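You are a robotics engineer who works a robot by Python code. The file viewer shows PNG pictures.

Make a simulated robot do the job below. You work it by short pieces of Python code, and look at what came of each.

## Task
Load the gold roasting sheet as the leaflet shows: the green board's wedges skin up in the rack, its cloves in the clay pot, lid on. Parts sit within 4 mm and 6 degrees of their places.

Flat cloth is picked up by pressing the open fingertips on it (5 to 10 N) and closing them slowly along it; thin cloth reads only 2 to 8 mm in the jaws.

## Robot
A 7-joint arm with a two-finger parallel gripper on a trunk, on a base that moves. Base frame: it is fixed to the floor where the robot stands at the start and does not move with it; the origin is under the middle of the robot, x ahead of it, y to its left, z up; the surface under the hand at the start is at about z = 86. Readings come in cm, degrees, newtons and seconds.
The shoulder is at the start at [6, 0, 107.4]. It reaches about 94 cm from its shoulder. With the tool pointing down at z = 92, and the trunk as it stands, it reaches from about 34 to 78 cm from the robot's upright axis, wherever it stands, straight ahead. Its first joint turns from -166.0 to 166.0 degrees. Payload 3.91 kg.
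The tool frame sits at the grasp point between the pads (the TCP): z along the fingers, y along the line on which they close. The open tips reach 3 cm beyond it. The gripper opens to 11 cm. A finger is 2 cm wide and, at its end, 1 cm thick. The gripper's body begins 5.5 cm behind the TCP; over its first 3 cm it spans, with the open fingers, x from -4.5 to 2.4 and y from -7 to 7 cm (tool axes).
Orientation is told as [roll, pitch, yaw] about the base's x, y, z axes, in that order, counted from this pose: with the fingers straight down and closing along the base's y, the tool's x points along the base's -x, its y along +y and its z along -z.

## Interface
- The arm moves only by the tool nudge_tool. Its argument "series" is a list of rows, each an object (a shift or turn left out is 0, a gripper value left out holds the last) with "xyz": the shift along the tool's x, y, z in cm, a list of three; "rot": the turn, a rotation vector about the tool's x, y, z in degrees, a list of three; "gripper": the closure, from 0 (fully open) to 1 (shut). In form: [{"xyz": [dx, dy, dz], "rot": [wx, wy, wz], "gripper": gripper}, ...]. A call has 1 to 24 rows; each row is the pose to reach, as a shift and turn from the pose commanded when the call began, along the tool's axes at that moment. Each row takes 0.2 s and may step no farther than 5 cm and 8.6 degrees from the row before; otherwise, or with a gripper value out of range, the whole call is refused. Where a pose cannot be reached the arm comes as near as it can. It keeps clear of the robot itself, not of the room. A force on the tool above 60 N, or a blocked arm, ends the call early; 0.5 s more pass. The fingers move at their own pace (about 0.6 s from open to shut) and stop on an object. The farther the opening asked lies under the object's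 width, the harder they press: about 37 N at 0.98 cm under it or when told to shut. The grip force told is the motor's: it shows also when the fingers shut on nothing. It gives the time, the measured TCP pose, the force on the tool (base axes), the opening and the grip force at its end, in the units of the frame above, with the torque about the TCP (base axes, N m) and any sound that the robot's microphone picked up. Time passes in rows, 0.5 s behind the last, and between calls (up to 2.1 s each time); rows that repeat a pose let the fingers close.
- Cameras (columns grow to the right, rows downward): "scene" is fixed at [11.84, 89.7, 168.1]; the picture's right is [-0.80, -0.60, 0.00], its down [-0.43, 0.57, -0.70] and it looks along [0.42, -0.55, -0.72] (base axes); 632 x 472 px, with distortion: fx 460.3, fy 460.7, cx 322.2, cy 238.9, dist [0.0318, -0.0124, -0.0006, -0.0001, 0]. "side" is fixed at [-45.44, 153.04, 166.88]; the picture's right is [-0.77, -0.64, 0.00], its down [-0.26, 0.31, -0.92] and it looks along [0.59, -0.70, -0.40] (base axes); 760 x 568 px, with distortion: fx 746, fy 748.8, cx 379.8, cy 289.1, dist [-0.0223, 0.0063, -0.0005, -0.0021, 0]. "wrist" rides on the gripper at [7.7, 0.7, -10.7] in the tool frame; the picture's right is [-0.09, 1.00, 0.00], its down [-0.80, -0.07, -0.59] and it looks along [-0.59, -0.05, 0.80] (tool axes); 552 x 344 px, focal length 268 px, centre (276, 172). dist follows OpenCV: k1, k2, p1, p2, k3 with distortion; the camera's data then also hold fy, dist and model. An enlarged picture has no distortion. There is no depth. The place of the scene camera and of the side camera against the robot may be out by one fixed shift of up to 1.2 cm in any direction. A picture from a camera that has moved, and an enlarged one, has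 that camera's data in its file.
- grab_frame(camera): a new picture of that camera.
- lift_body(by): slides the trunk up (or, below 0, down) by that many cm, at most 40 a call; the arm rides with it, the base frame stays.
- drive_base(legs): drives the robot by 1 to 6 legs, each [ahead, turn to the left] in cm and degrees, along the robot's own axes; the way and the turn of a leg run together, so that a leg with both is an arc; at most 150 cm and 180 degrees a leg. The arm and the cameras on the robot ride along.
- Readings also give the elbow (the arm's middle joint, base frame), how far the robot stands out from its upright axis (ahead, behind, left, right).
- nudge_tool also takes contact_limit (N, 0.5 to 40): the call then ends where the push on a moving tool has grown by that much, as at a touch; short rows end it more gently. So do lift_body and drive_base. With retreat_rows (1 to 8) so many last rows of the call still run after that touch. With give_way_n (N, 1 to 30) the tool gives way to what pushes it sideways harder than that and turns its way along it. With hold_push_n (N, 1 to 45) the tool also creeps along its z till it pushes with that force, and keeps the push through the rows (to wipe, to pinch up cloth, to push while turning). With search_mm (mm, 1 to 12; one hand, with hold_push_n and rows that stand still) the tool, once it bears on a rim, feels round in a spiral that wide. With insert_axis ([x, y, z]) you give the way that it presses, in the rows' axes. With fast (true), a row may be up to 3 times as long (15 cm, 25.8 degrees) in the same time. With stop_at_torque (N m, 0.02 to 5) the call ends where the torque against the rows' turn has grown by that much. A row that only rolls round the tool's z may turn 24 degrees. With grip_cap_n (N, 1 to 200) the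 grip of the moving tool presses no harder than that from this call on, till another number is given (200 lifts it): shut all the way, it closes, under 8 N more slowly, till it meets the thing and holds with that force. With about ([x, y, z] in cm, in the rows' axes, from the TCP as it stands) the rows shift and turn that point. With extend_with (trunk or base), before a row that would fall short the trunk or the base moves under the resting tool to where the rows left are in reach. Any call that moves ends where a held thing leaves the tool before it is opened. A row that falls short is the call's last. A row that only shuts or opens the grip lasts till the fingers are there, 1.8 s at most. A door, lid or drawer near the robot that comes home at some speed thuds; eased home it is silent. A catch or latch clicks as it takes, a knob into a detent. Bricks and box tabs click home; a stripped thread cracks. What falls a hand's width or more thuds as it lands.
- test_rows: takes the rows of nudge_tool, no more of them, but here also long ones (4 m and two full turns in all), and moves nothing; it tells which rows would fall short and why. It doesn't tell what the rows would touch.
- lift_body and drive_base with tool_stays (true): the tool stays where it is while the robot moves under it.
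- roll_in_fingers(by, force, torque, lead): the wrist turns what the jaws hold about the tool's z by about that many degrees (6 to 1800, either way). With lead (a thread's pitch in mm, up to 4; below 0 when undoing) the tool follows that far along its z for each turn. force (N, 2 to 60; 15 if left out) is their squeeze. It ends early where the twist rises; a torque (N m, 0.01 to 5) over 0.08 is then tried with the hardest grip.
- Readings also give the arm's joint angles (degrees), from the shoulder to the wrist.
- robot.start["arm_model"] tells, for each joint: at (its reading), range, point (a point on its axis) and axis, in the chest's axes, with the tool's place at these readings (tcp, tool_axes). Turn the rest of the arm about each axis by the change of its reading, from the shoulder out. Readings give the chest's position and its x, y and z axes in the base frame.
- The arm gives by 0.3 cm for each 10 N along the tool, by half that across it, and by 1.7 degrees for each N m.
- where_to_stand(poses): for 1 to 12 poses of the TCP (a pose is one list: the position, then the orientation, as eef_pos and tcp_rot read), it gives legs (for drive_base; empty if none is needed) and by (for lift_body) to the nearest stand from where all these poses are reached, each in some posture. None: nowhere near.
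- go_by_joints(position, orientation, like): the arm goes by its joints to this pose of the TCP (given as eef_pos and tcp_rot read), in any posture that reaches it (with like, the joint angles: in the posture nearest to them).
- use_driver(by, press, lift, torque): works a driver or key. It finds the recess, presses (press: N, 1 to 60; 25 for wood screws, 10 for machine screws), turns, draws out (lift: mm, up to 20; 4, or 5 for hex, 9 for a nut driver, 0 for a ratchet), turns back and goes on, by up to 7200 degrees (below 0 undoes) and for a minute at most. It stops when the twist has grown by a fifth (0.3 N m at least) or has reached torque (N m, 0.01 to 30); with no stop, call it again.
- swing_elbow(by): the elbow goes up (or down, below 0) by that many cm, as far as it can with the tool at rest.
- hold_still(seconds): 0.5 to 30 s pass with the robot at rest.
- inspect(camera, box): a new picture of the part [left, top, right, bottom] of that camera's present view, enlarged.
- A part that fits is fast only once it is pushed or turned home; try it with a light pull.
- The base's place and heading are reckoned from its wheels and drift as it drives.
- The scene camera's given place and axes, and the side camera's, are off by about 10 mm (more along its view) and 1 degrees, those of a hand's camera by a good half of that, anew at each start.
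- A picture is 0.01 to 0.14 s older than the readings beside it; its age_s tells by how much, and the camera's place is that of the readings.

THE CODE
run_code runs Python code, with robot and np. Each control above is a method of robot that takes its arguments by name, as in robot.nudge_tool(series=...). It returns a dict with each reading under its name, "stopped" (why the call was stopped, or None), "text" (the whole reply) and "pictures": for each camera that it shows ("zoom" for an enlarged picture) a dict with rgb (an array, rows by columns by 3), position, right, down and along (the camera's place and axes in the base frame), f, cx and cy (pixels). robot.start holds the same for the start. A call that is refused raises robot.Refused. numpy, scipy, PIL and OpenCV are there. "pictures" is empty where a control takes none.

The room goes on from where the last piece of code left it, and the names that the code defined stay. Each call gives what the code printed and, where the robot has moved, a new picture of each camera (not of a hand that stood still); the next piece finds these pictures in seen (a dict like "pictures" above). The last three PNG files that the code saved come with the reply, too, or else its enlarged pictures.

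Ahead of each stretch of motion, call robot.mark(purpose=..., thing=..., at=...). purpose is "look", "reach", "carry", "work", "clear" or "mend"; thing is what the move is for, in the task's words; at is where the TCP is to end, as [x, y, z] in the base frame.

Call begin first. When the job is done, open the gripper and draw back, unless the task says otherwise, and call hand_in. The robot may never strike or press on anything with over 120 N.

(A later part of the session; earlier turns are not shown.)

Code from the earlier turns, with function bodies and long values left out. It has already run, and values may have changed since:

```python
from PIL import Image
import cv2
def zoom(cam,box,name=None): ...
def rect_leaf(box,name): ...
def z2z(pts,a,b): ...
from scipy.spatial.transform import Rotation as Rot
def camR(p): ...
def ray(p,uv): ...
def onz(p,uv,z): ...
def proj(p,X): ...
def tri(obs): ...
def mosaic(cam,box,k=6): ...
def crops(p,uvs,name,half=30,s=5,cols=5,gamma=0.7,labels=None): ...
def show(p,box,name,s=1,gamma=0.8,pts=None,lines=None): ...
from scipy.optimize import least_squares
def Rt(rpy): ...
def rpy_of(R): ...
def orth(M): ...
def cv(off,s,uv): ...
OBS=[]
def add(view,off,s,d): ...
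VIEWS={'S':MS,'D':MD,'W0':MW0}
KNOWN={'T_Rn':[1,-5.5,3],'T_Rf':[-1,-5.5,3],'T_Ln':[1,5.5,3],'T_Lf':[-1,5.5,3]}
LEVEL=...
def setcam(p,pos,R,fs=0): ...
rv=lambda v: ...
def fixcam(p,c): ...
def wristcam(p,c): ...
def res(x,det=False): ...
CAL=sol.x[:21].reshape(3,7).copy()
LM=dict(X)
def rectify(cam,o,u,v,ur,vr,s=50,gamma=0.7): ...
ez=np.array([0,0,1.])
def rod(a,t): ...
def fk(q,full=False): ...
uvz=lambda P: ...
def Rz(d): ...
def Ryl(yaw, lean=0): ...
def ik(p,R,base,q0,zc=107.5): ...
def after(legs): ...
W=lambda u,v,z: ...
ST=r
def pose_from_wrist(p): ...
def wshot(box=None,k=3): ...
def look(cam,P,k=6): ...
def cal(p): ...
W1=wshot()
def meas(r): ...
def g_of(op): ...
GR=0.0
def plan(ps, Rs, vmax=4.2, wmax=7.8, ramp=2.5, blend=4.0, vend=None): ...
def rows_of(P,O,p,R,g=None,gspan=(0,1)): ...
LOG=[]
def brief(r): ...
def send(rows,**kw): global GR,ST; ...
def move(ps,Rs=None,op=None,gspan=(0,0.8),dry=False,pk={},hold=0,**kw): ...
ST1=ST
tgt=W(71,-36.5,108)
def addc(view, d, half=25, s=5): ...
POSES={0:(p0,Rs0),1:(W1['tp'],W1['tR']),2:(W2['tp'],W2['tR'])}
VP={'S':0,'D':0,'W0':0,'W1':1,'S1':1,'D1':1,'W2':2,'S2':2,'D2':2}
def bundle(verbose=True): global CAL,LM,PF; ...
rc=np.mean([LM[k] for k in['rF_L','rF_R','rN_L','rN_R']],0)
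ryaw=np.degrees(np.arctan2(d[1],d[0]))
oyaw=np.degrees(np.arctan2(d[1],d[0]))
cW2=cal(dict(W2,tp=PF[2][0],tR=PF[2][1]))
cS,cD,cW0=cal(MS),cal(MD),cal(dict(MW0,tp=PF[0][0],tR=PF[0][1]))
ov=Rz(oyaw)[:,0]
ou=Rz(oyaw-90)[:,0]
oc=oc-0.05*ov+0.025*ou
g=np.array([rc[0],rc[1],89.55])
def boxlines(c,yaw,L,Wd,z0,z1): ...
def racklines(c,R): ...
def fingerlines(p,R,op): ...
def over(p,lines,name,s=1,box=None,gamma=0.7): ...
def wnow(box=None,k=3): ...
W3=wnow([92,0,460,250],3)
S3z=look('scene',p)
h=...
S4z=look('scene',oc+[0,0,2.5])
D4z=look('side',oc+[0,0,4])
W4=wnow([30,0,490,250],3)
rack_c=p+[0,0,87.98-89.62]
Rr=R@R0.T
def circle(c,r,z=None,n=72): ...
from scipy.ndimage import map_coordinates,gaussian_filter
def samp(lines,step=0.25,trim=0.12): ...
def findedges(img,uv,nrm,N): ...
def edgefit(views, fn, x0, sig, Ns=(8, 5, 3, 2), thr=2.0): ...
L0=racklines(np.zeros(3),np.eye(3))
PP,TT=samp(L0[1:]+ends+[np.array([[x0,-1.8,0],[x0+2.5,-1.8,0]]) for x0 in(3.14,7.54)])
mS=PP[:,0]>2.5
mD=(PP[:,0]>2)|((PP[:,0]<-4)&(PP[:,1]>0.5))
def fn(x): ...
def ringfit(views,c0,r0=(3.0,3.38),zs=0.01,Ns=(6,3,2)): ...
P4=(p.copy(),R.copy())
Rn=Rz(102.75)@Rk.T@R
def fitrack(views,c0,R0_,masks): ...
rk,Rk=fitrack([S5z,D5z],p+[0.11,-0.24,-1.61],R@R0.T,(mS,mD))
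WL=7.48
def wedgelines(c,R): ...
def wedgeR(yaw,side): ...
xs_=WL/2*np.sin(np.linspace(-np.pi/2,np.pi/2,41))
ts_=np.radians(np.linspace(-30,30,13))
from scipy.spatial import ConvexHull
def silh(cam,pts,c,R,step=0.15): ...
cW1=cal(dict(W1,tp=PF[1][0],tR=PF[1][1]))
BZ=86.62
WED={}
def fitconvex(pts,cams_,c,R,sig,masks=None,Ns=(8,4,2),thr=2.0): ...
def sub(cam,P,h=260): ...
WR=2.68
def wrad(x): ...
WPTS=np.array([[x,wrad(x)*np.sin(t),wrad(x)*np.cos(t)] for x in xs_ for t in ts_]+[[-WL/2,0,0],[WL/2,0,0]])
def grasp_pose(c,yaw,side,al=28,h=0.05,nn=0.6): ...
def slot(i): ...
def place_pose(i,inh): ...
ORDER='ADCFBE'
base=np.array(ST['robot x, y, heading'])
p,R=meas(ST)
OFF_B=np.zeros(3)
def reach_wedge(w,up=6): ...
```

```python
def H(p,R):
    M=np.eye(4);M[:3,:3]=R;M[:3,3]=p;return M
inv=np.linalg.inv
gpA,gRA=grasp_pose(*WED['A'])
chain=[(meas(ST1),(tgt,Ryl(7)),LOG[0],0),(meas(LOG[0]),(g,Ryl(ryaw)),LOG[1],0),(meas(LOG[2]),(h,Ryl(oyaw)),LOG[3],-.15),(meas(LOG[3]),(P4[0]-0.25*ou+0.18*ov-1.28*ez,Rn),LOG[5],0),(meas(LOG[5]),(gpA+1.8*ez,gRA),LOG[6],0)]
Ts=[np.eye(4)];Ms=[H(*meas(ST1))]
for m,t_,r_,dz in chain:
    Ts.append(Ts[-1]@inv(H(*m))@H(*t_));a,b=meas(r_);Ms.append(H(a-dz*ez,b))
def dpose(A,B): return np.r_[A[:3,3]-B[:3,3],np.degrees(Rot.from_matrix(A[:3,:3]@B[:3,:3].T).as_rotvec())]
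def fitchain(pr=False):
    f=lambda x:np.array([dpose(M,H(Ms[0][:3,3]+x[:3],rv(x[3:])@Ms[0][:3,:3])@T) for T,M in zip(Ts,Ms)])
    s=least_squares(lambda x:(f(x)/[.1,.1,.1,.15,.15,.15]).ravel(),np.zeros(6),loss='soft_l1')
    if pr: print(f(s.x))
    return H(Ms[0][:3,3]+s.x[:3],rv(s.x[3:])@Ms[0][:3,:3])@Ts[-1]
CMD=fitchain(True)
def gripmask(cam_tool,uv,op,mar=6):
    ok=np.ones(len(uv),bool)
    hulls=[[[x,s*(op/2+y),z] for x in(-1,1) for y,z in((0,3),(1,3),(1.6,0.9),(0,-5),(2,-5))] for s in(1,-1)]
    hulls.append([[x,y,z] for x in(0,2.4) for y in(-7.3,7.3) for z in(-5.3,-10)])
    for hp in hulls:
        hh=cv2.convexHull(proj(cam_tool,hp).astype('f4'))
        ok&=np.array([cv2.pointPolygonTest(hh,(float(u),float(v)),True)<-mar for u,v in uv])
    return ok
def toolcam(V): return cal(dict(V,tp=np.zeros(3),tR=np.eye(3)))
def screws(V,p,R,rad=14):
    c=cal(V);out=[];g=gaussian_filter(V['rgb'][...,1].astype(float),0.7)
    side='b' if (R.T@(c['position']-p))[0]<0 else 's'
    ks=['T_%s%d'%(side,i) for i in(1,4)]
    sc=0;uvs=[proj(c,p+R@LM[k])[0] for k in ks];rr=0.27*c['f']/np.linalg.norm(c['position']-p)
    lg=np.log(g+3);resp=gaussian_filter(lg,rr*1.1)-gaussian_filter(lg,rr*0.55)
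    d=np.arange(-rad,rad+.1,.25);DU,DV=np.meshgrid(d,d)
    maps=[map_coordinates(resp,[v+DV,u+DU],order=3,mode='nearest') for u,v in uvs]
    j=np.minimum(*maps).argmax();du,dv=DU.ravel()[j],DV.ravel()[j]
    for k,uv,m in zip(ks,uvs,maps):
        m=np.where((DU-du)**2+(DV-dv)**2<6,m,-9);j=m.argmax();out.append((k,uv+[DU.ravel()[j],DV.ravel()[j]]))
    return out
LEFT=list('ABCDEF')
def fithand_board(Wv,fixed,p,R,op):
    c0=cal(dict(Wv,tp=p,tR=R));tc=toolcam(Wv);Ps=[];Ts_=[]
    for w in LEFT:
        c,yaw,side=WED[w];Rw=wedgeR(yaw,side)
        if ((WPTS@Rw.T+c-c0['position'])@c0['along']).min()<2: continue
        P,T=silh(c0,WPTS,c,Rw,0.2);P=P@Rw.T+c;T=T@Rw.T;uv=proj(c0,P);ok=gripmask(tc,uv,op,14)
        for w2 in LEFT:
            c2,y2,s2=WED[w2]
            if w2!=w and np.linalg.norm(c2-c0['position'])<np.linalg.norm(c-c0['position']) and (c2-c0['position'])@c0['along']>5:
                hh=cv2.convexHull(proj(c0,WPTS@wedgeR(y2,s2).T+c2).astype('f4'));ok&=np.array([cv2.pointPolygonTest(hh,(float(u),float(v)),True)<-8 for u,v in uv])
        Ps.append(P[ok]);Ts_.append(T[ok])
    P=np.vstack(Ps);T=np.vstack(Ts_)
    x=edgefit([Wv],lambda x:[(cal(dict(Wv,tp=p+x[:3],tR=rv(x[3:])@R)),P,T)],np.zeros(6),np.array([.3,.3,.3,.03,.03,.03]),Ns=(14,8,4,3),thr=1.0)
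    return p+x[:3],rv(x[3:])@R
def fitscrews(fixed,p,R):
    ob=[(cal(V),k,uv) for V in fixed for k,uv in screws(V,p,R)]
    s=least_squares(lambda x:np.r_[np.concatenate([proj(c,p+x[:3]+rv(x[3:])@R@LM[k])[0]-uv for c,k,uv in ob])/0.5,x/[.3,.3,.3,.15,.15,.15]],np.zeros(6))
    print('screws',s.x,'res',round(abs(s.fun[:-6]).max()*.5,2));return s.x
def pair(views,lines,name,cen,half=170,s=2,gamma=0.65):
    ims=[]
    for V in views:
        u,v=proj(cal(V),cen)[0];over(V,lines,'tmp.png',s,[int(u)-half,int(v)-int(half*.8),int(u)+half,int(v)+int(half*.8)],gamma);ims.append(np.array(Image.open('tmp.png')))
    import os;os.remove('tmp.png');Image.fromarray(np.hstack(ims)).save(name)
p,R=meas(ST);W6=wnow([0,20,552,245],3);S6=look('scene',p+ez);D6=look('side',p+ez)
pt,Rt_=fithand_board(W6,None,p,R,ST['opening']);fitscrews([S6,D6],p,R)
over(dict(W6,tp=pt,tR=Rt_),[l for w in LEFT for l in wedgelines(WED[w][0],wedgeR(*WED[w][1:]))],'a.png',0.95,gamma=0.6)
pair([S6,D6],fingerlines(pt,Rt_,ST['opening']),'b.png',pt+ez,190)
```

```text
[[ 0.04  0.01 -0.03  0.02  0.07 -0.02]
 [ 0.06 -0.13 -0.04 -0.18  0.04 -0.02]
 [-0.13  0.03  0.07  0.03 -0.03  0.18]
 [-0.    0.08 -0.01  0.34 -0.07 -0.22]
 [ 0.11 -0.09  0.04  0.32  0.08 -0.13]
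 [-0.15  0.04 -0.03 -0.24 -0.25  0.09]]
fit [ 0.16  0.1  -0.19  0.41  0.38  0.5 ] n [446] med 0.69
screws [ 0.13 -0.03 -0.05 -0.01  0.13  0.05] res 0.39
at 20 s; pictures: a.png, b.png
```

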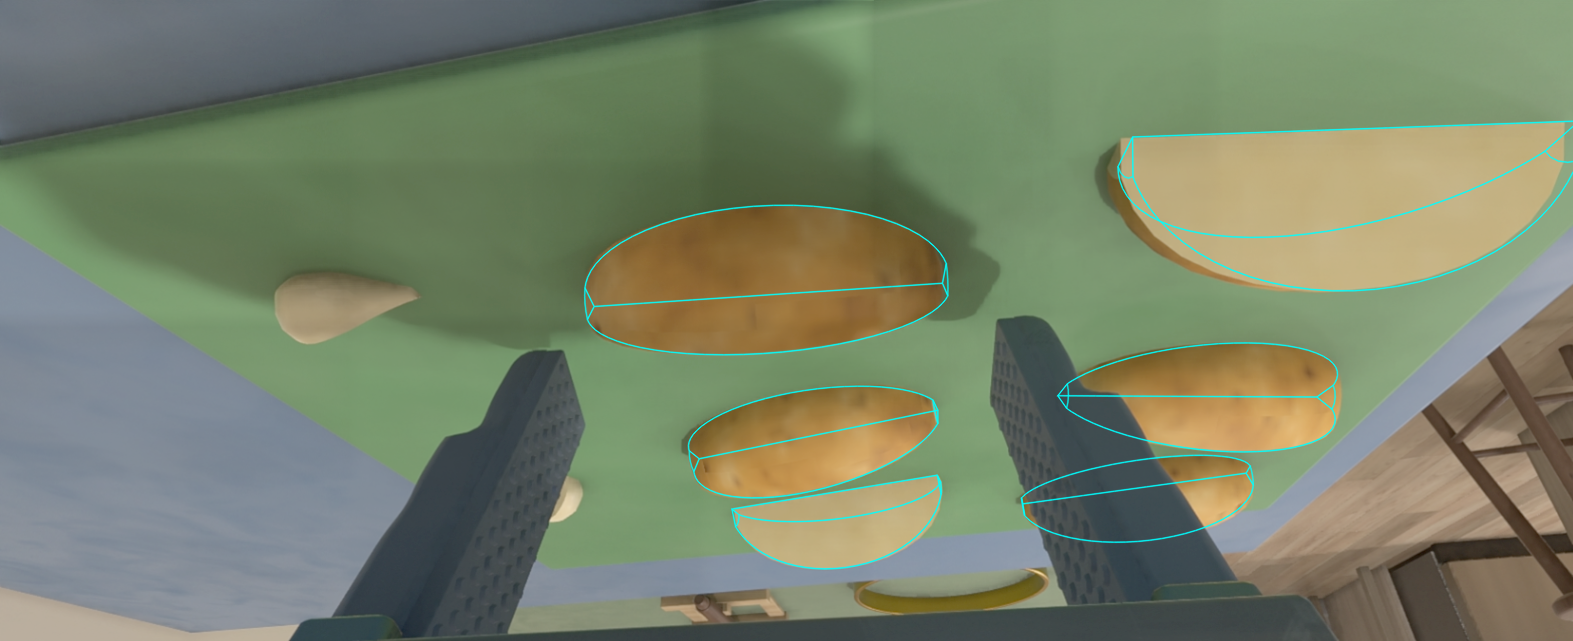

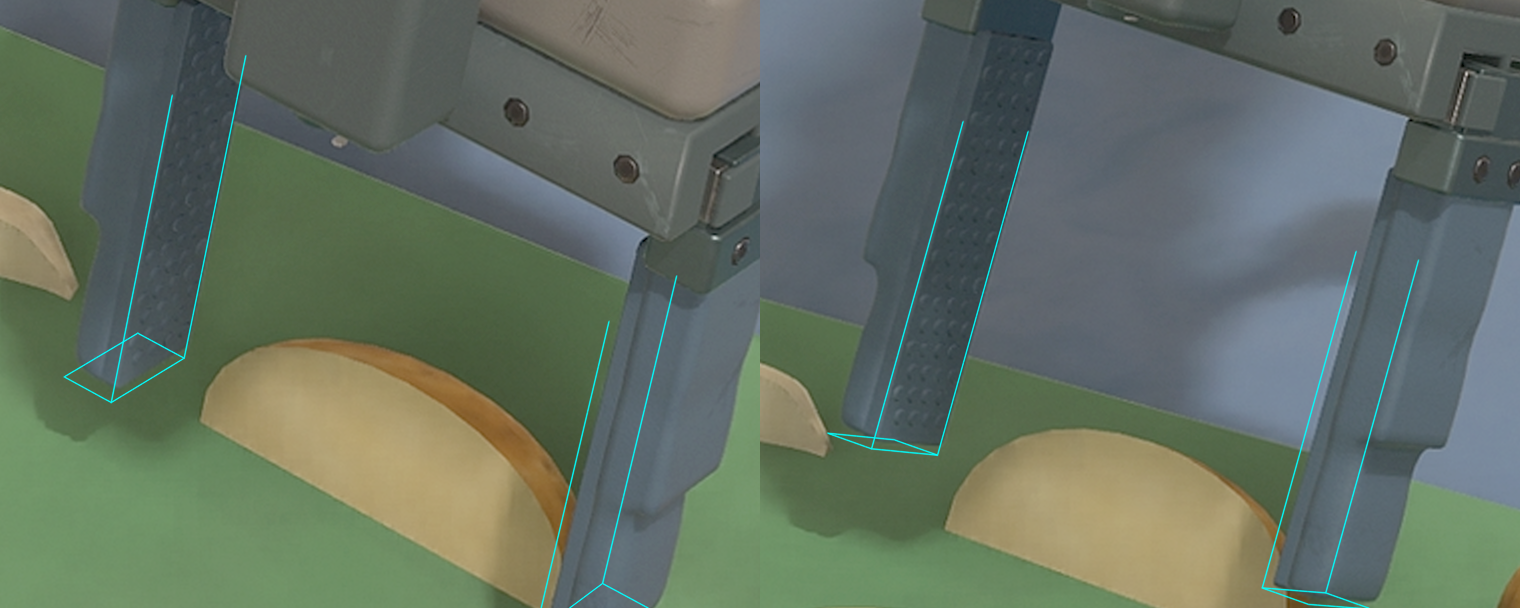

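```python
import io,contextlib
POSES.update({3:(W3['tp'],W3['tR']),4:P4,6:(W6['tp'],W6['tR'])})
VIEWS.update(W3=W3,S3=S3z,W4=W4,S4=S4z,D4=D4z,W6=W6,S6=S6,D6=D6);VP.update(W3=3,S3=3,W4=4,S4=4,D4=4,W6=6,S6=6,D6=6)
for v in('S6','D6'):
    for k,uv in screws(VIEWS[v],*POSES[6]): OBS.append((k,v,uv))
add('W6',(0,0),0.95,dict(B1=(1121,138),B0=(1564,122),E0=(938,476),E1=(733,509)))
add('S',(800,1650),1.1,dict(B1=(1030,351),E1=(455,633)));add('W1',(0,0),.9,dict(B1=(1180,155),E1=(1253,394)))
cW6=cal(dict(W6,tp=pt,tR=Rt_))
with contextlib.redirect_stdout(io.StringIO()):
  for v,cm,ws in(('S',cS,'ABCDEF'),('D',cD,'ABCDEF'),('W1',cW1,'ABCDE'),('W6',cW6,'ACE')):
    for w in ws:
        c,yaw,side=WED[w];c2,R2=fitconvex(WPTS,[sub(cm,c,300)],c,wedgeR(yaw,side),[.1,.1,.1,.01,.01,.01],Ns=(5,3,2))
        OBS.append((w+'m',v,proj(cm,c2+R2@[0,0,1.2])[0]));LM[w+'m']=c+wedgeR(yaw,side)@[0,0,1.2]
LEVEL.append([w+'m' for w in 'ABCDEF'])
# rack, on the table (pose 3) and in the hand (pose 4)
Lall=L0[2:]+[np.array([[x0,y,0],[x0+2.52,y,0]]) for x0 in(-10.06,-5.66,-1.26,3.14,7.54) for y in(-1.8,1.8)]
PA,TA=samp(Lall)
def rackobs(tag,v,cm,c0,R0_,P,T,pts,Ns):
    x=edgefit([cm],lambda x:[(cm,P@(rv(x[3:])@R0_).T+c0+x[:3],T@(rv(x[3:])@R0_).T)],np.zeros(6),np.array([.3,.3,.3,.5,.5,.5]),Ns=Ns,thr=1.0)
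    for i,q in enumerate(pts):
        OBS.append((tag+str(i),v,proj(cm,(rv(x[3:])@R0_)@q+c0+x[:3])[0]));LM.setdefault(tag+str(i),R0_@q+c0)
pts=np.array([[-5.66,-1.8,0],[-5.66,1.8,0],[5.66,-1.8,0],[5.66,1.8,0]])
m=(PA[:,0]>-8)&(PA[:,0]<5.8)
rackobs('ra','W3',cal(W3),rc+[-0.13,0.17,0],Rz(ryaw),PA[m],TA[m],pts,(10,5,3))
rackobs('ra','W2',cW2,rc,Rz(ryaw),PA[PA[:,0]>-4],TA[PA[:,0]>-4],pts,(5,3,2))
for v,cm in(('S',cS),('D',cD)): rackobs('ra',v,cm,rc,Rz(ryaw),PA,TA,pts,(4,3,2))
rackobs('ra','W0',cW0,rc,Rz(ryaw),PA[PA[:,0]<8],TA[PA[:,0]<8],pts,(4,3,2))
rackobs('rb','W4',cal(W4),rack_c,Rr,PA[m],TA[m],pts,(6,4,3))
rackobs('rb','S4',cal(S4z),rack_c+[.11,-.24,.03],Rr,PP[mS],TT[mS],pts,(4,3,2));rackobs('rb','D4',cal(D4z),rack_c+[.11,-.24,.03],Rr,PP[mD],TT[mD],pts,(4,3,2))
OBS.append(('ring','W4',proj(cal(W4),LM['ring']*[1,1,0]+86.6*ez+0.29*ov-0.03*ou)[0]))
LEVEL.append(['ra0','ra1','ra2','ra3'])
OLD=dict(LM);CALold=CAL.copy()
def bundle(verbose=True):
    global CAL,LM,PF
    names=sorted({o[0] for o in OBS});pk=sorted(POSES);npz=len(pk)
    for n in names:
        if n not in LM: LM[n]=tri([(cal(VIEWS[v]),uv) for k,v,uv in OBS if k==n])[0]
    byv={}
    for k,v,uv in OBS: byv.setdefault(v,[]).append((k,uv))
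    def res(x,det=False):
        C=x[:21].reshape(3,7);dr=x[21:24];pn=x[24:24+6*npz].reshape(-1,6);X=dict(zip(names,x[24+6*npz:].reshape(-1,3)))
        PF={}
        for i,k in enumerate(pk):
            p,R=POSES[k];p=p+pn[i,:3];R=rv(pn[i,3:])@R
            if k==0: p=Rz(dr[2])@p+[dr[0],dr[1],0];R=Rz(dr[2])@R
            PF[k]=(p,R)
        r=[];dd=[]
        for v,ob in byv.items():
            V=VIEWS[v];p,R=PF[VP[v]]
            c=wristcam(dict(V,tp=p,tR=R),C[2]) if V['cam']=='wrist' else fixcam(V,C[0 if V['cam']=='scene' else 1])
            e=proj(c,[p+R@X[k] if k[:2]=='T_' else X[k] for k,_ in ob])-[uv for _,uv in ob]
            r.append(e.ravel()/0.7);dd+=[(v,k,ee) for (k,_),ee in zip(ob,e)]
        if det: return C,dr,pn,X,PF,dd
        r+=[(C/[[1.3,1.3,1.3,1,1,1,.3]]*1)[:2].ravel(),C[2]/[.5,.5,.5,.6,.6,.6,.5],dr/[1,1,1],(pn/[.12,.12,.08,.17,.17,.17]).ravel()]
        for k,t in KNOWN.items(): r.append((X[k]-t)/0.04)
        ts=[X['T_s%d'%i] for i in(1,2,3,4)]
        r.append(np.array([ts[0][1]+ts[3][1],ts[1][1]+ts[2][1]]+[ts[i][j]-ts[0][j] for i in(1,2,3) for j in (0,2)])/0.01)
        for i in(1,2,3,4): r.append((X['T_b%d'%i]-X['T_s%d'%i]*[-1,1,1])/0.02)
        for g in LEVEL:
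            z=np.array([X[k][2] for k in g]);r.append((z-z.mean())/0.03)
        return np.concatenate(r)
    s=least_squares(res,np.r_[CAL.ravel(),np.zeros(3+6*npz),np.ravel([LM[n] for n in names])],loss='soft_l1',f_scale=2,x_scale='jac',max_nfev=25)
    C,dr,pn,X,PF,dd=res(s.x,True);CAL=C.copy();LM=dict(LM,**X)
    if verbose: print(s.cost,'\n',C,'\ndrift',dr,'\n',pn,[d for d in dd if np.linalg.norm(d[2])>1.5])
bundle()
for k in['A0','F0','B0','oFL','oNR','ring','pot','rF_Lb','T_s1','T_Rn','T_Lf']: print(k,LM[k],LM[k]-OLD[k])
```

```text
fit [ 0.    0.02 -0.02  0.21 -0.46  0.13] n [157] med 0.57
fit [-0.04 -0.01  0.19 -0.1   0.61  0.21] n [192] med 0.51
fit [-0.01  0.04  0.07 -0.16  0.08 -0.03] n [296] med 0.26
fit [ 0.    0.03  0.04 -0.21  0.05 -0.04] n [296] med 0.15
fit [ 0.02 -0.05 -0.03  0.21 -0.    0.03] n [236] med 0.28
fit [ 0.01  0.05  0.02  0.23 -0.01 -0.23] n [158] med 0.77
fit [-0.04  0.05  0.07 -0.31 -0.08 -0.17] n [231] med 0.21
fit [-0.54  0.75  0.37 -0.06  0.07  0.12] n [348] med 0.3
97.9753537305836 
 [[ 0.51 -0.12 -1.71  0.51  0.38  0.88 -0.06]
 [-0.73  0.13 -0.9  -0.92  0.59 -0.12  0.16]
 [ 0.83  0.06 -0.11  0.28  0.6  -0.38 -0.05]] 
drift [0.12 0.23 0.07] 
 [[ 0.    0.   -0.01 -0.06 -0.01 -0.  ]
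 [ 0.04  0.   -0.05 -0.08 -0.01  0.02]
 [-0.14  0.16  0.02 -0.04  0.12 -0.03]
 [ 0.05 -0.04  0.01 -0.08 -0.06 -0.01]
 [-0.   -0.08  0.04 -0.17  0.02  0.07]
 [ 0.04 -0.02  0.01  0.06  0.06  0.07]] [('S', 'B1', array([4.66, 0.39])), ('D', 'oFR', array([-1.42, -0.96])), ('W0', 'oFR', array([-1.36, -1.47])), ('W1', 'B1', array([-1.91,  0.09]))]
A0 [50.85 57.6  86.71] [-0.06  0.01  0.08]
F0 [37.77 68.06 86.71] [-0.04 -0.01  0.08]
B0 [41.13 53.19 86.7 ] [-0.03  0.01  0.06]
oFL [64.62 12.97 86.66] [-0.11  0.1   0.08]
oNR [ 66.18 -14.54  86.67] [-0.12  0.16  0.08]
ring [75.68  1.55 86.72] [-0.15  0.12  0.07]
pot [61.47 22.41 89.39] [-0.11  0.08  0.08]
rF_Lb [ 91.31 -18.72  86.02] [-0.17  0.16  0.08]
T_s1 [ 2.32 -4.59 -6.37] [ 0.04  0.01 -0.01]
T_Rn [ 0.97 -5.53  3.  ] [ 0.01  0.   -0.  ]
T_Lf [-0.92  5.57  3.02] [0.02 0.02 0.  ]
at 20 s; pictures: none, as the robot has not moved
```

```python
def cv_(v): 
    V=VIEWS[v];return cal(dict(V,tp=PF[VP[v]][0],tR=PF[VP[v]][1]))
cS,cD,cW0,cW1,cW2,cW6=[cv_(v) for v in('S','D','W0','W1','W2','W6')]
for w,(c,yaw,side) in WED.items():
    c=c+[-.05,0,.07]
    c2,R2=fitconvex(WPTS,[sub(k,c,320) for k in(cS,cD,cW1)+((cW6,) if w in 'ABCE' else ())],c,wedgeR(yaw,side),[.3,.3,.1,.01,.01,3],Ns=(5,3,2))
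    WED[w]=[c2,np.degrees(np.arctan2(R2[1,0],R2[0,0])),side];print(w,WED[w])
oc=oc+[-.115,.13,.08]
S7=look('scene',oc+[0,0,1]);D7=look('side',oc+[0,0,1]);al=np.ones(len(PP),bool)
rk,Rk=fitrack([S7,D7],rk+[-.115,.13,.05],Rz(102.8),(al,al))
over(dict(W6,tp=PF[6][0],tR=PF[6][1]),[l for w in LEFT for l in wedgelines(WED[w][0],wedgeR(*WED[w][1:]))]+fingerlines(*PF[6],ST['opening']),'a.png',0.95,gamma=0.6)
pair([S6,D6],fingerlines(*PF[6],ST['opening']),'b.png',PF[6][0]-ez,190)
```

```text
d [-0.01 -0.    0.  ] [-0.   -0.   -0.03] n [109, 109, 100, 104] med 0.41
A [array([54.58, 58.02, 86.7 ]), np.float64(6.517864043829584), 1]
 d [ 0.   -0.01  0.  ] [-0.   -0.   -0.19] n [109, 109, 100, 94] med 0.49
C [array([53.07, 64.86, 86.7 ]), np.float64(24.31352667434927), 1]
 d [ 0.01 -0.01 -0.  ] [-0.   -0.   -0.17] n [109, 109, 100] med 0.36
D [array([42.81, 62.57, 86.71]), np.float64(-1.300973727550188), 1]
 d [ 0.01 -0.01  0.01] [ 0. -0. -0.] n [109, 109, 70] med 0.38
F [array([41.3 , 69.39, 86.69]), np.float64(20.8470743206069), 1]
 d [ 0.01  0.01 -0.01] [ 0.   -0.   -0.05] n [109, 90, 109, 95] med 0.55
B [array([44.86, 53.4 , 86.7 ]), np.float64(3.627560455345662), -1]
 d [-0.02 -0.03 -0.01] [ 0.   -0.   -0.18] n [109, 96, 109, 109] med 0.46
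E [array([52.05, 69.34, 86.69]), np.float64(22.690326743484412), -1]
fit [-0.05  0.04  0.02 -0.04  0.18 -0.08] n [502, 502] med 0.3
rack rel seat u,v -0.035640681903232115 0.017050666425079852 top z 88.44759468047336 [  0.18  -0.   102.72]
at 20 s; pictures: a.png, b.png
```

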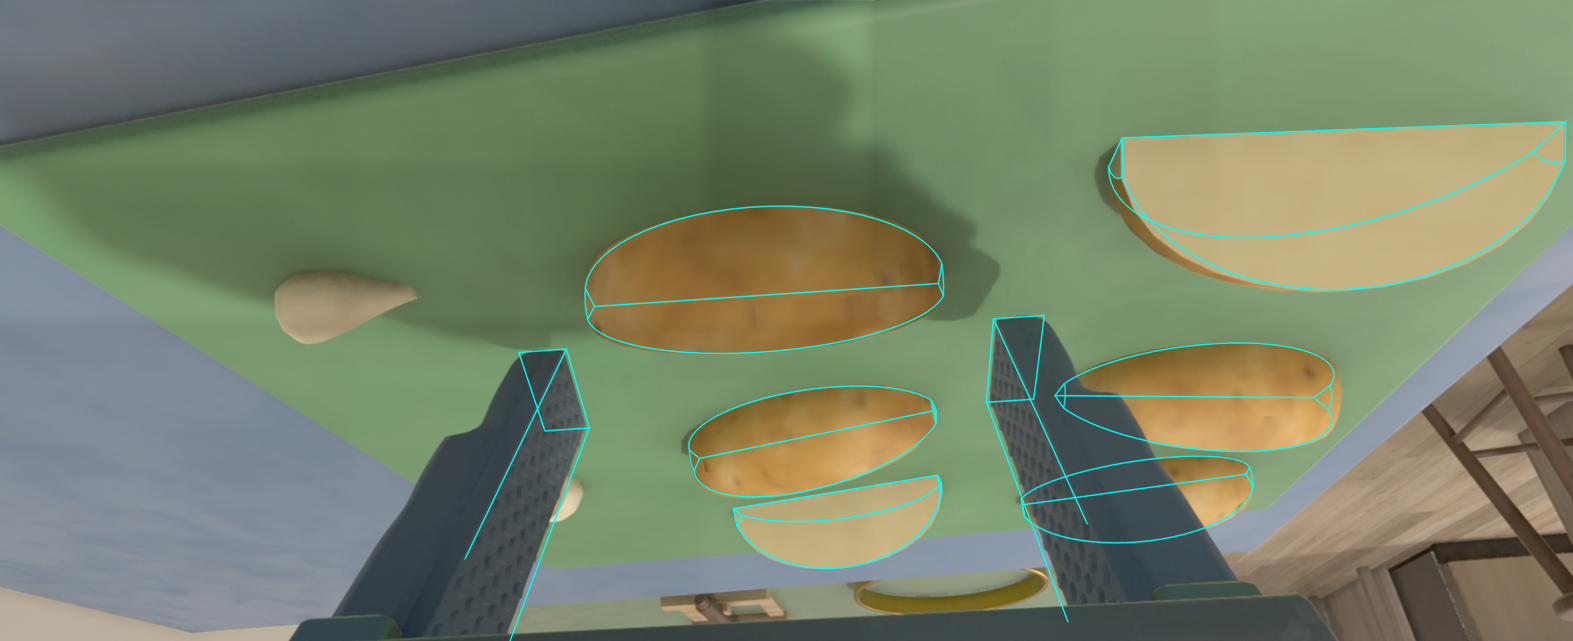

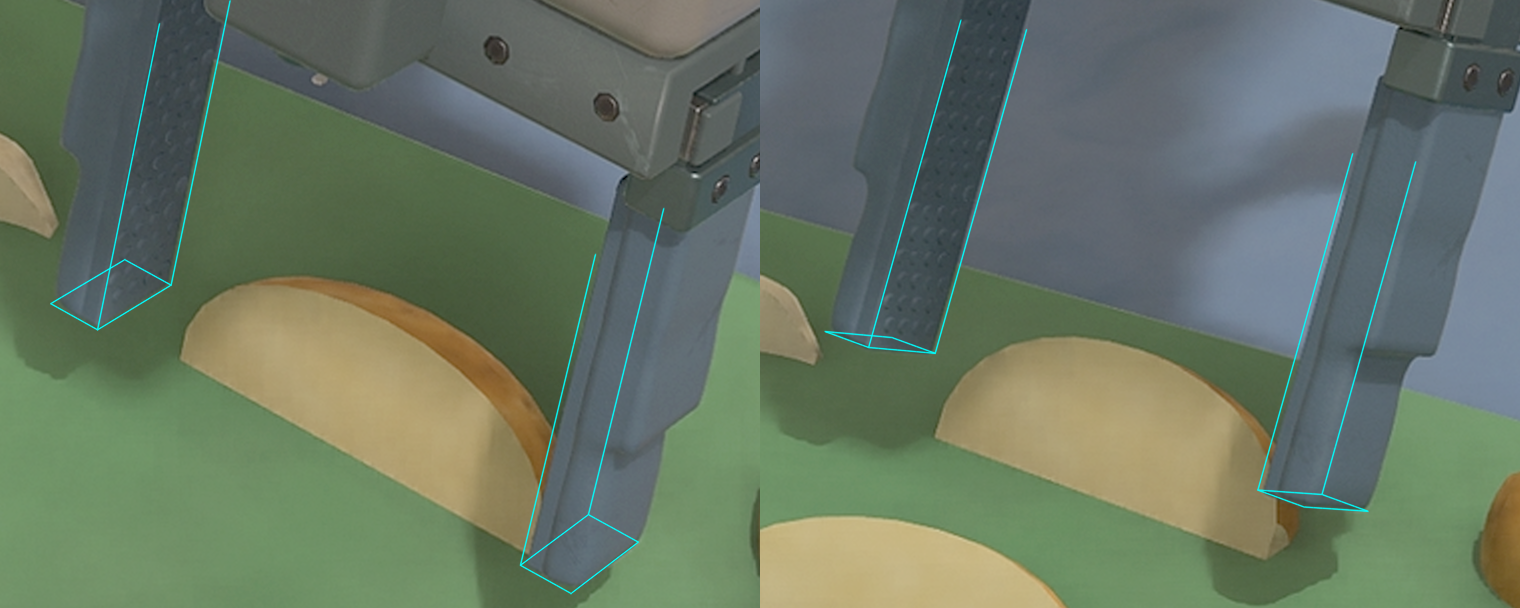

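```python
def send(rows,**kw):
    global ST,GR,CMD,Ts,Ms
    r=robot.nudge_tool(series=rows,**kw);ST=r;r['rows']=rows;LOG.append(r)
    for d in rows:
        if 'gripper' in d: GR=d['gripper']
    d=rows[-1]
    if r['stopped']: Ts=[np.eye(4)];Ms=[H(*meas(r))]
    elif 'xyz' in d: Ts.append(Ts[-1]@H(d['xyz'],rv(d.get('rot',[0,0,0]))));Ms.append(H(*meas(r)))
    CMD=fitchain();brief(r);return r
def brief(r):
    p,R=meas(r)
    print('t',r['clock'],'stop',r['stopped'],'p',p,'rpy',rpy_of(R),'F',r.get('mean force',r['wrist_force']),'open',r['opening'],r['gripper_force'],'q',np.round(r['joint angles']),'cz',r['chest position'][2])
    ex=[l for l in r['text'].split('\n') if l.split(':')[0] not in('clock','eef_pos','tcp_rot','wrist_force','wrist_torque','opening','gripper_force','joint angles','elbow','trunk travel left (down, up)','robot x, y, heading','stands out','chest position','chest axes','mean force',"joints allow a turn about the tool's z of")]
    if ex: print(ex)
def cmd(): return CMD[:3,3].copy(),CMD[:3,:3].copy()
def move(ps,Rs=None,op=None,gspan=(0,0.8),dry=False,pk={},hold=0,frm=None,**kw):
    p,R=cmd() if frm is None else frm
    if Rs is None: Rs=R
    if not isinstance(Rs,dict): Rs={len(ps):Rs}
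    Rs={k:(R if v is None else v) for k,v in Rs.items()};Rs[0]=R
    P,O=plan([p]+list(ps),Rs,**pk)
    rows=rows_of(P,O,p,R,None if op is None else g_of(op),gspan);rows+= [rows[-1]]*hold
    if dry:
        print(len(rows),'rows;',robot.test_rows(series=rows[:24])['text']);return P,O
    r=send(rows,**kw);print(' err',dpose(H(*meas(r)),H(P[-1],O[-1])));return r
def grasp_pose(c,yaw,side,al=28,h=0.05,nn=0.5):
    R=Ryl(yaw+90,al*side);n=Rz(yaw)@[0,-side,0];a=np.radians(al)
    wv=np.cos(a)*n-np.sin(a)*ez
    return c+nn*n+h*ez-wv-3*R[:,2],R
def truepose():
    p,R=meas(ST);Sv=look('scene',p+ez);Dv=look('side',p+ez);x=fitscrews([Sv,Dv],p,R)
    return (p+x[:3],rv(x[3:])@R),Sv,Dv
gp,gR=grasp_pose(*WED['A'])
r=move([gp+0.7*ez,gp],{1:gR,2:gR},frm=PF[6],pk=dict(vmax=0.5,ramp=1.5,blend=0.4),contact_limit=5,grip_cap_n=15)
T8,S8,D8=truepose();print(dpose(H(*T8),H(gp,gR)))
pair([S8,D8],[],'b.png',T8[0]-2*ez,150,2.5)
```

```text
t 21.6 stop None p [54.76 57.13 89.93] rpy [  0.  -28.1  96.4] F [-0.6, 0.1, 2.5] open 8.67 0.2 q [ 20.  39.  31. 114.  16.  14. -70.] cz 107.49
 err [ 0.06  0.12  0.06  0.1   0.01 -0.12]
screws [-0.03 -0.21 -0.06  0.    0.01 -0.05] res 0.25
[ 0.03 -0.09  0.    0.1   0.02 -0.17]
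at 22 s; pictures: scene, wrist, side, b.png
```

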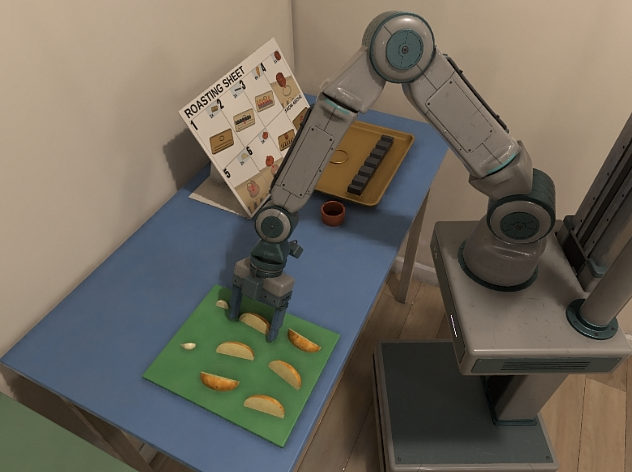

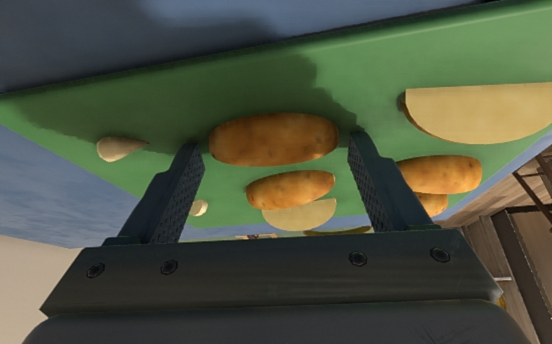

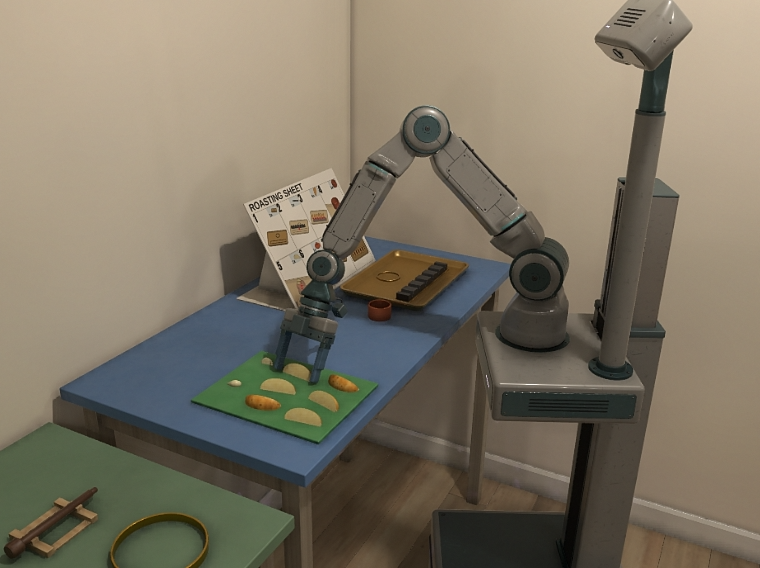

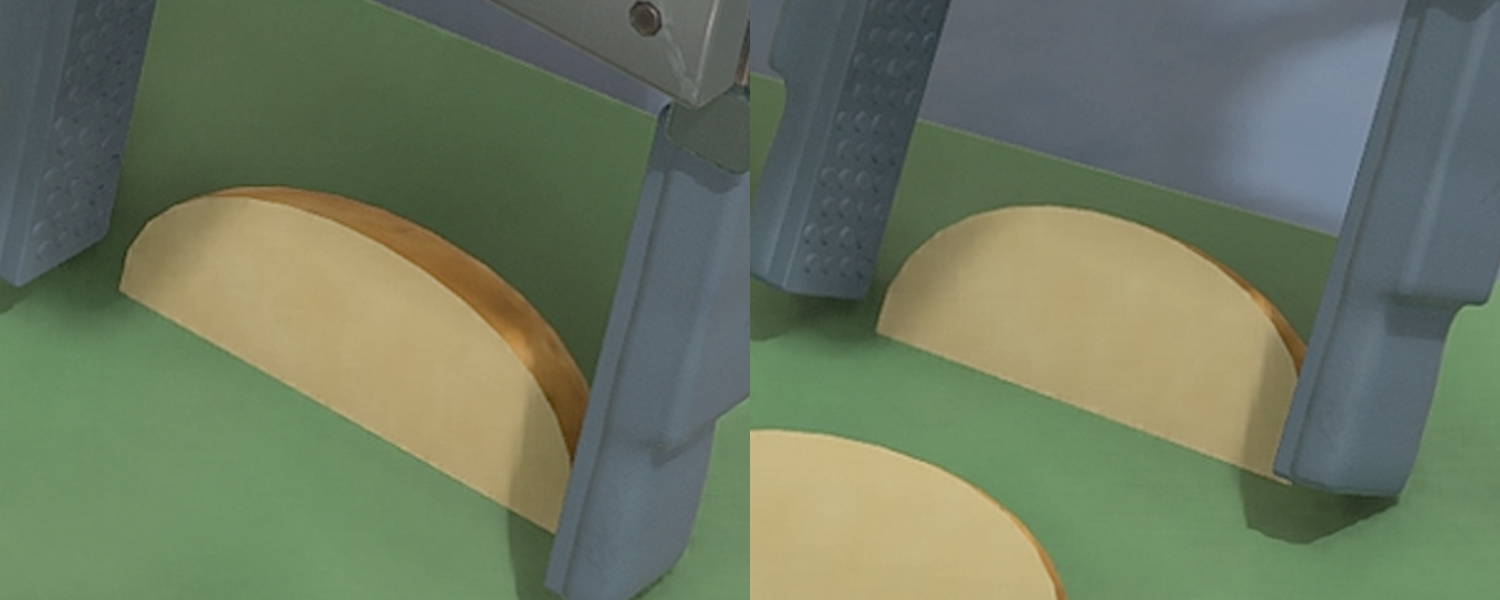

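```python
r=send([{'gripper':1.0}],grip_cap_n=15)
def inhand(inh,Wv=None,Ns=(10,5,3),sig=(.2,.05,.2,5,1,1)):
    if Wv is None: Wv=wnow([184,75,368,190],3)
    tc=toolcam(Wv);op=ST['opening']
    c,R=fitconvex(WPTS,[tc],inh[0],inh[1],[.1,.05,.1,1,5,1],masks=[lambda P,Q:gripmask(tc,proj(tc,Q),op,5)],Ns=Ns,thr=1.0)
    return (c,R),Wv
c,yaw,side=WED['A'];inh0=(T8[1].T@(c-T8[0]),T8[1].T@wedgeR(yaw,side))
inh,Wv=inhand(inh0)
over(dict(Wv,tp=np.zeros(3),tR=np.eye(3)),wedgelines(*inh),'a.png',2)
T9,S9,D9=truepose();pair([S9,D9],wedgelines(c,wedgeR(yaw,side))[:2],'b.png',T9[0]-2*ez,150,2.5)
```

```text
t 22.6 stop None p [54.77 57.12 89.93] rpy [  0.  -28.2  96.4] F [-0.35, 0.13, 2.79] open 7.42 13.2 q [ 20.  39.  31. 114.  16.  14. -70.] cz 107.48
 d [ 0.15 -0.01 -0.32] [ 0.79 -0.94  0.26] n [66] med 0.64
screws [-0.03 -0.22 -0.07  0.    0.04 -0.08] res 0.31
at 23 s; pictures: scene, wrist, side, a.png, b.png
```

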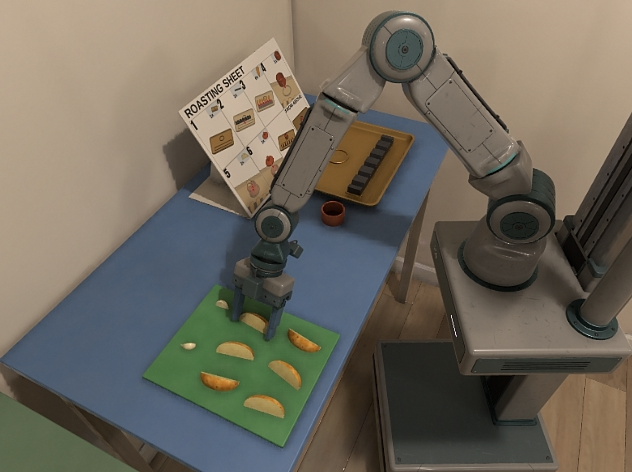

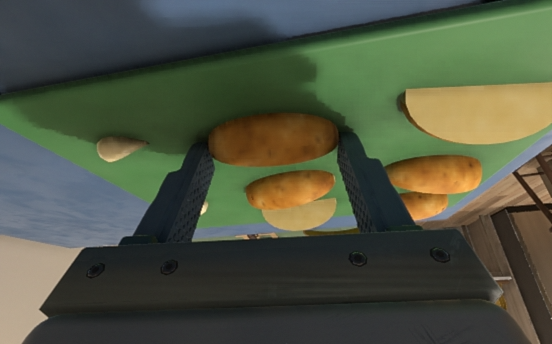

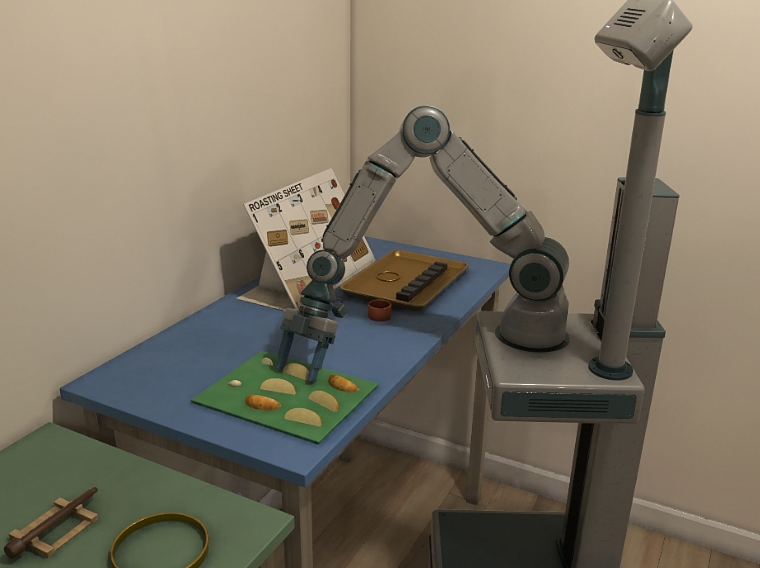

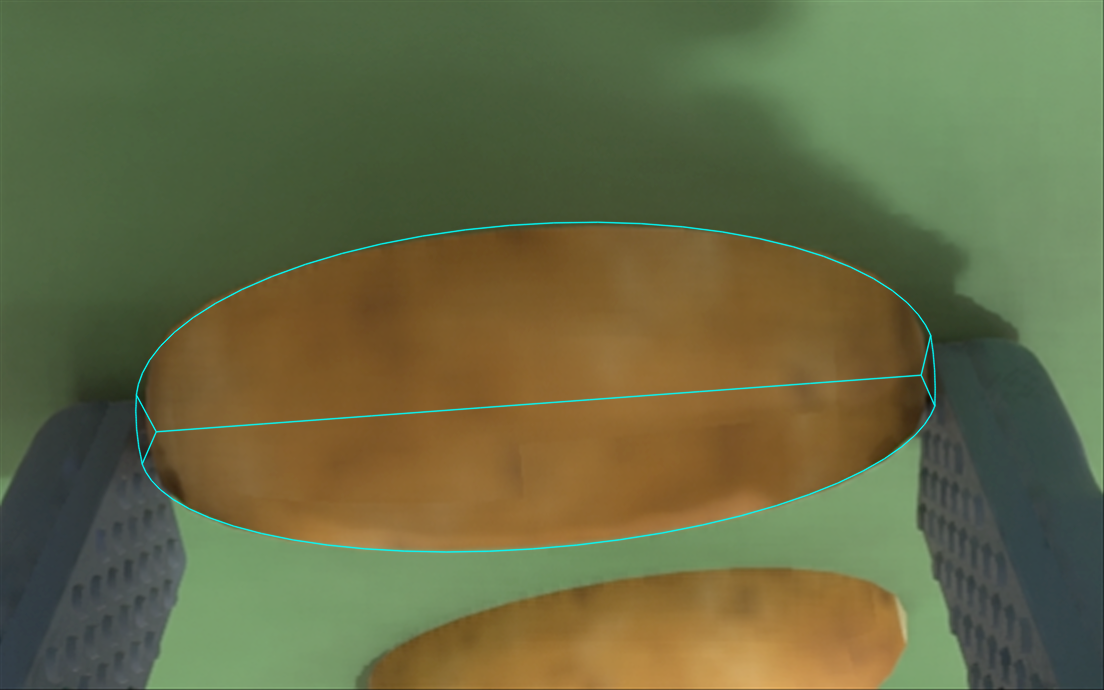

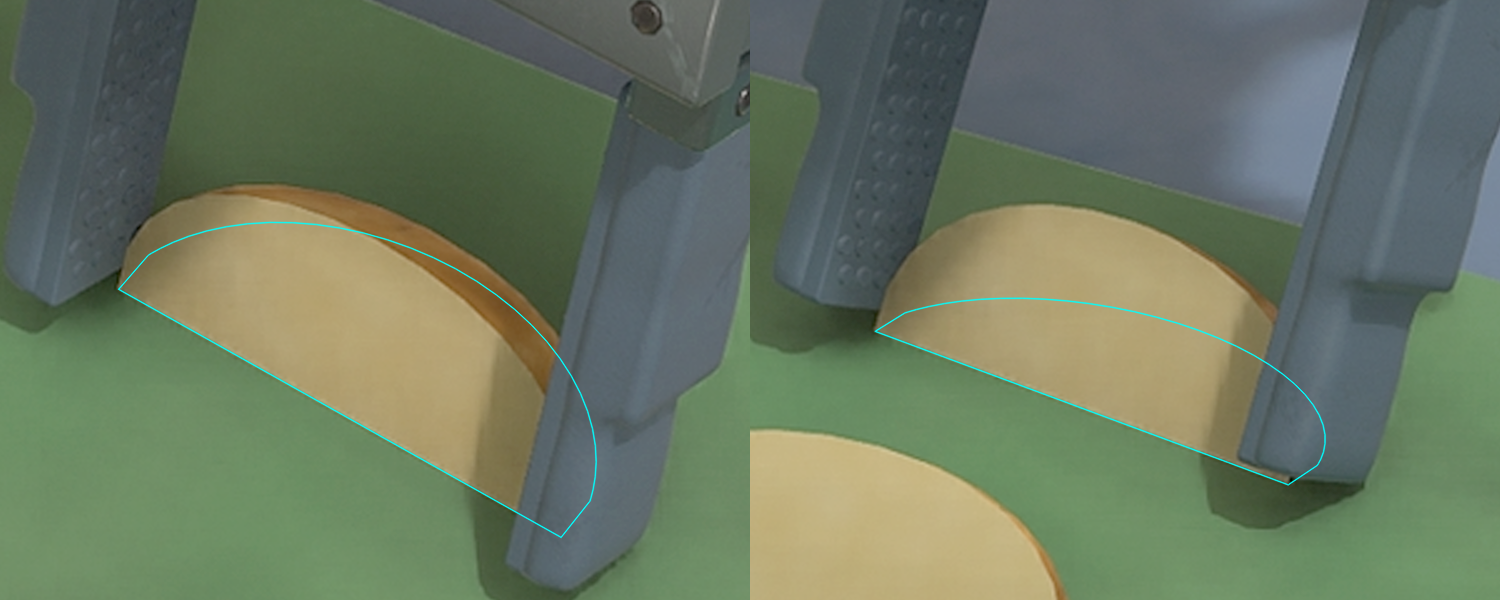

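```python
def slot(i): return np.r_[rk[:2],rk[2]-1.56]+ov*(i-2.5)*4.4
inh=(inh0[0]*[1,0,1],gR.T@wedgeR(yaw,side))
def carry_wedge(i,inh):
    pp,pR=place_pose(i,inh);p,R=cmd()
    robot.mark(purpose="carry",thing="wedge",at=pp.tolist())
    return move([p+7*ez,pp+7*ez,pp+1.7*ez],{0.5:None,2.3:pR,3:pR},pk=dict(blend=3.5))
r=carry_wedge(0,inh);LEFT.remove('A')
def check_hover(i,inh):
    T,Sv,Dv=truepose();Wv=wnow([92,20,460,245],3);Wv['tp'],Wv['tR']=T
    cw,Rw=T[0]+T[1]@inh[0],T[1]@inh[1]
    over(Wv,wedgelines(cw,Rw)+racklines(rk,Rz(oyaw))[2:],'a.png',1.3)
    pair([Sv,Dv],wedgelines(cw,Rw),'b.png',cw,150,2.5)
    return T,Sv,Dv,Wv
T,Sv,Dv,Wv=check_hover(0,inh)
```

```text
t 27.2 stop None p [67.33 -9.46 91.09] rpy [  0.1  32.1 102.9] F [1.4, 0.3, -1.0] open 7.41 12.1 q [ 40.  35. -22. 117. -51.  20. -74.] cz 107.48
 err [ 0.01 -0.03 -0.04 -0.12  0.06  0.14]
screws [ 0.05 -0.01 -0.03 -0.03  0.13  0.06] res 0.95
at 27 s; pictures: scene, wrist, side, a.png, b.png
```

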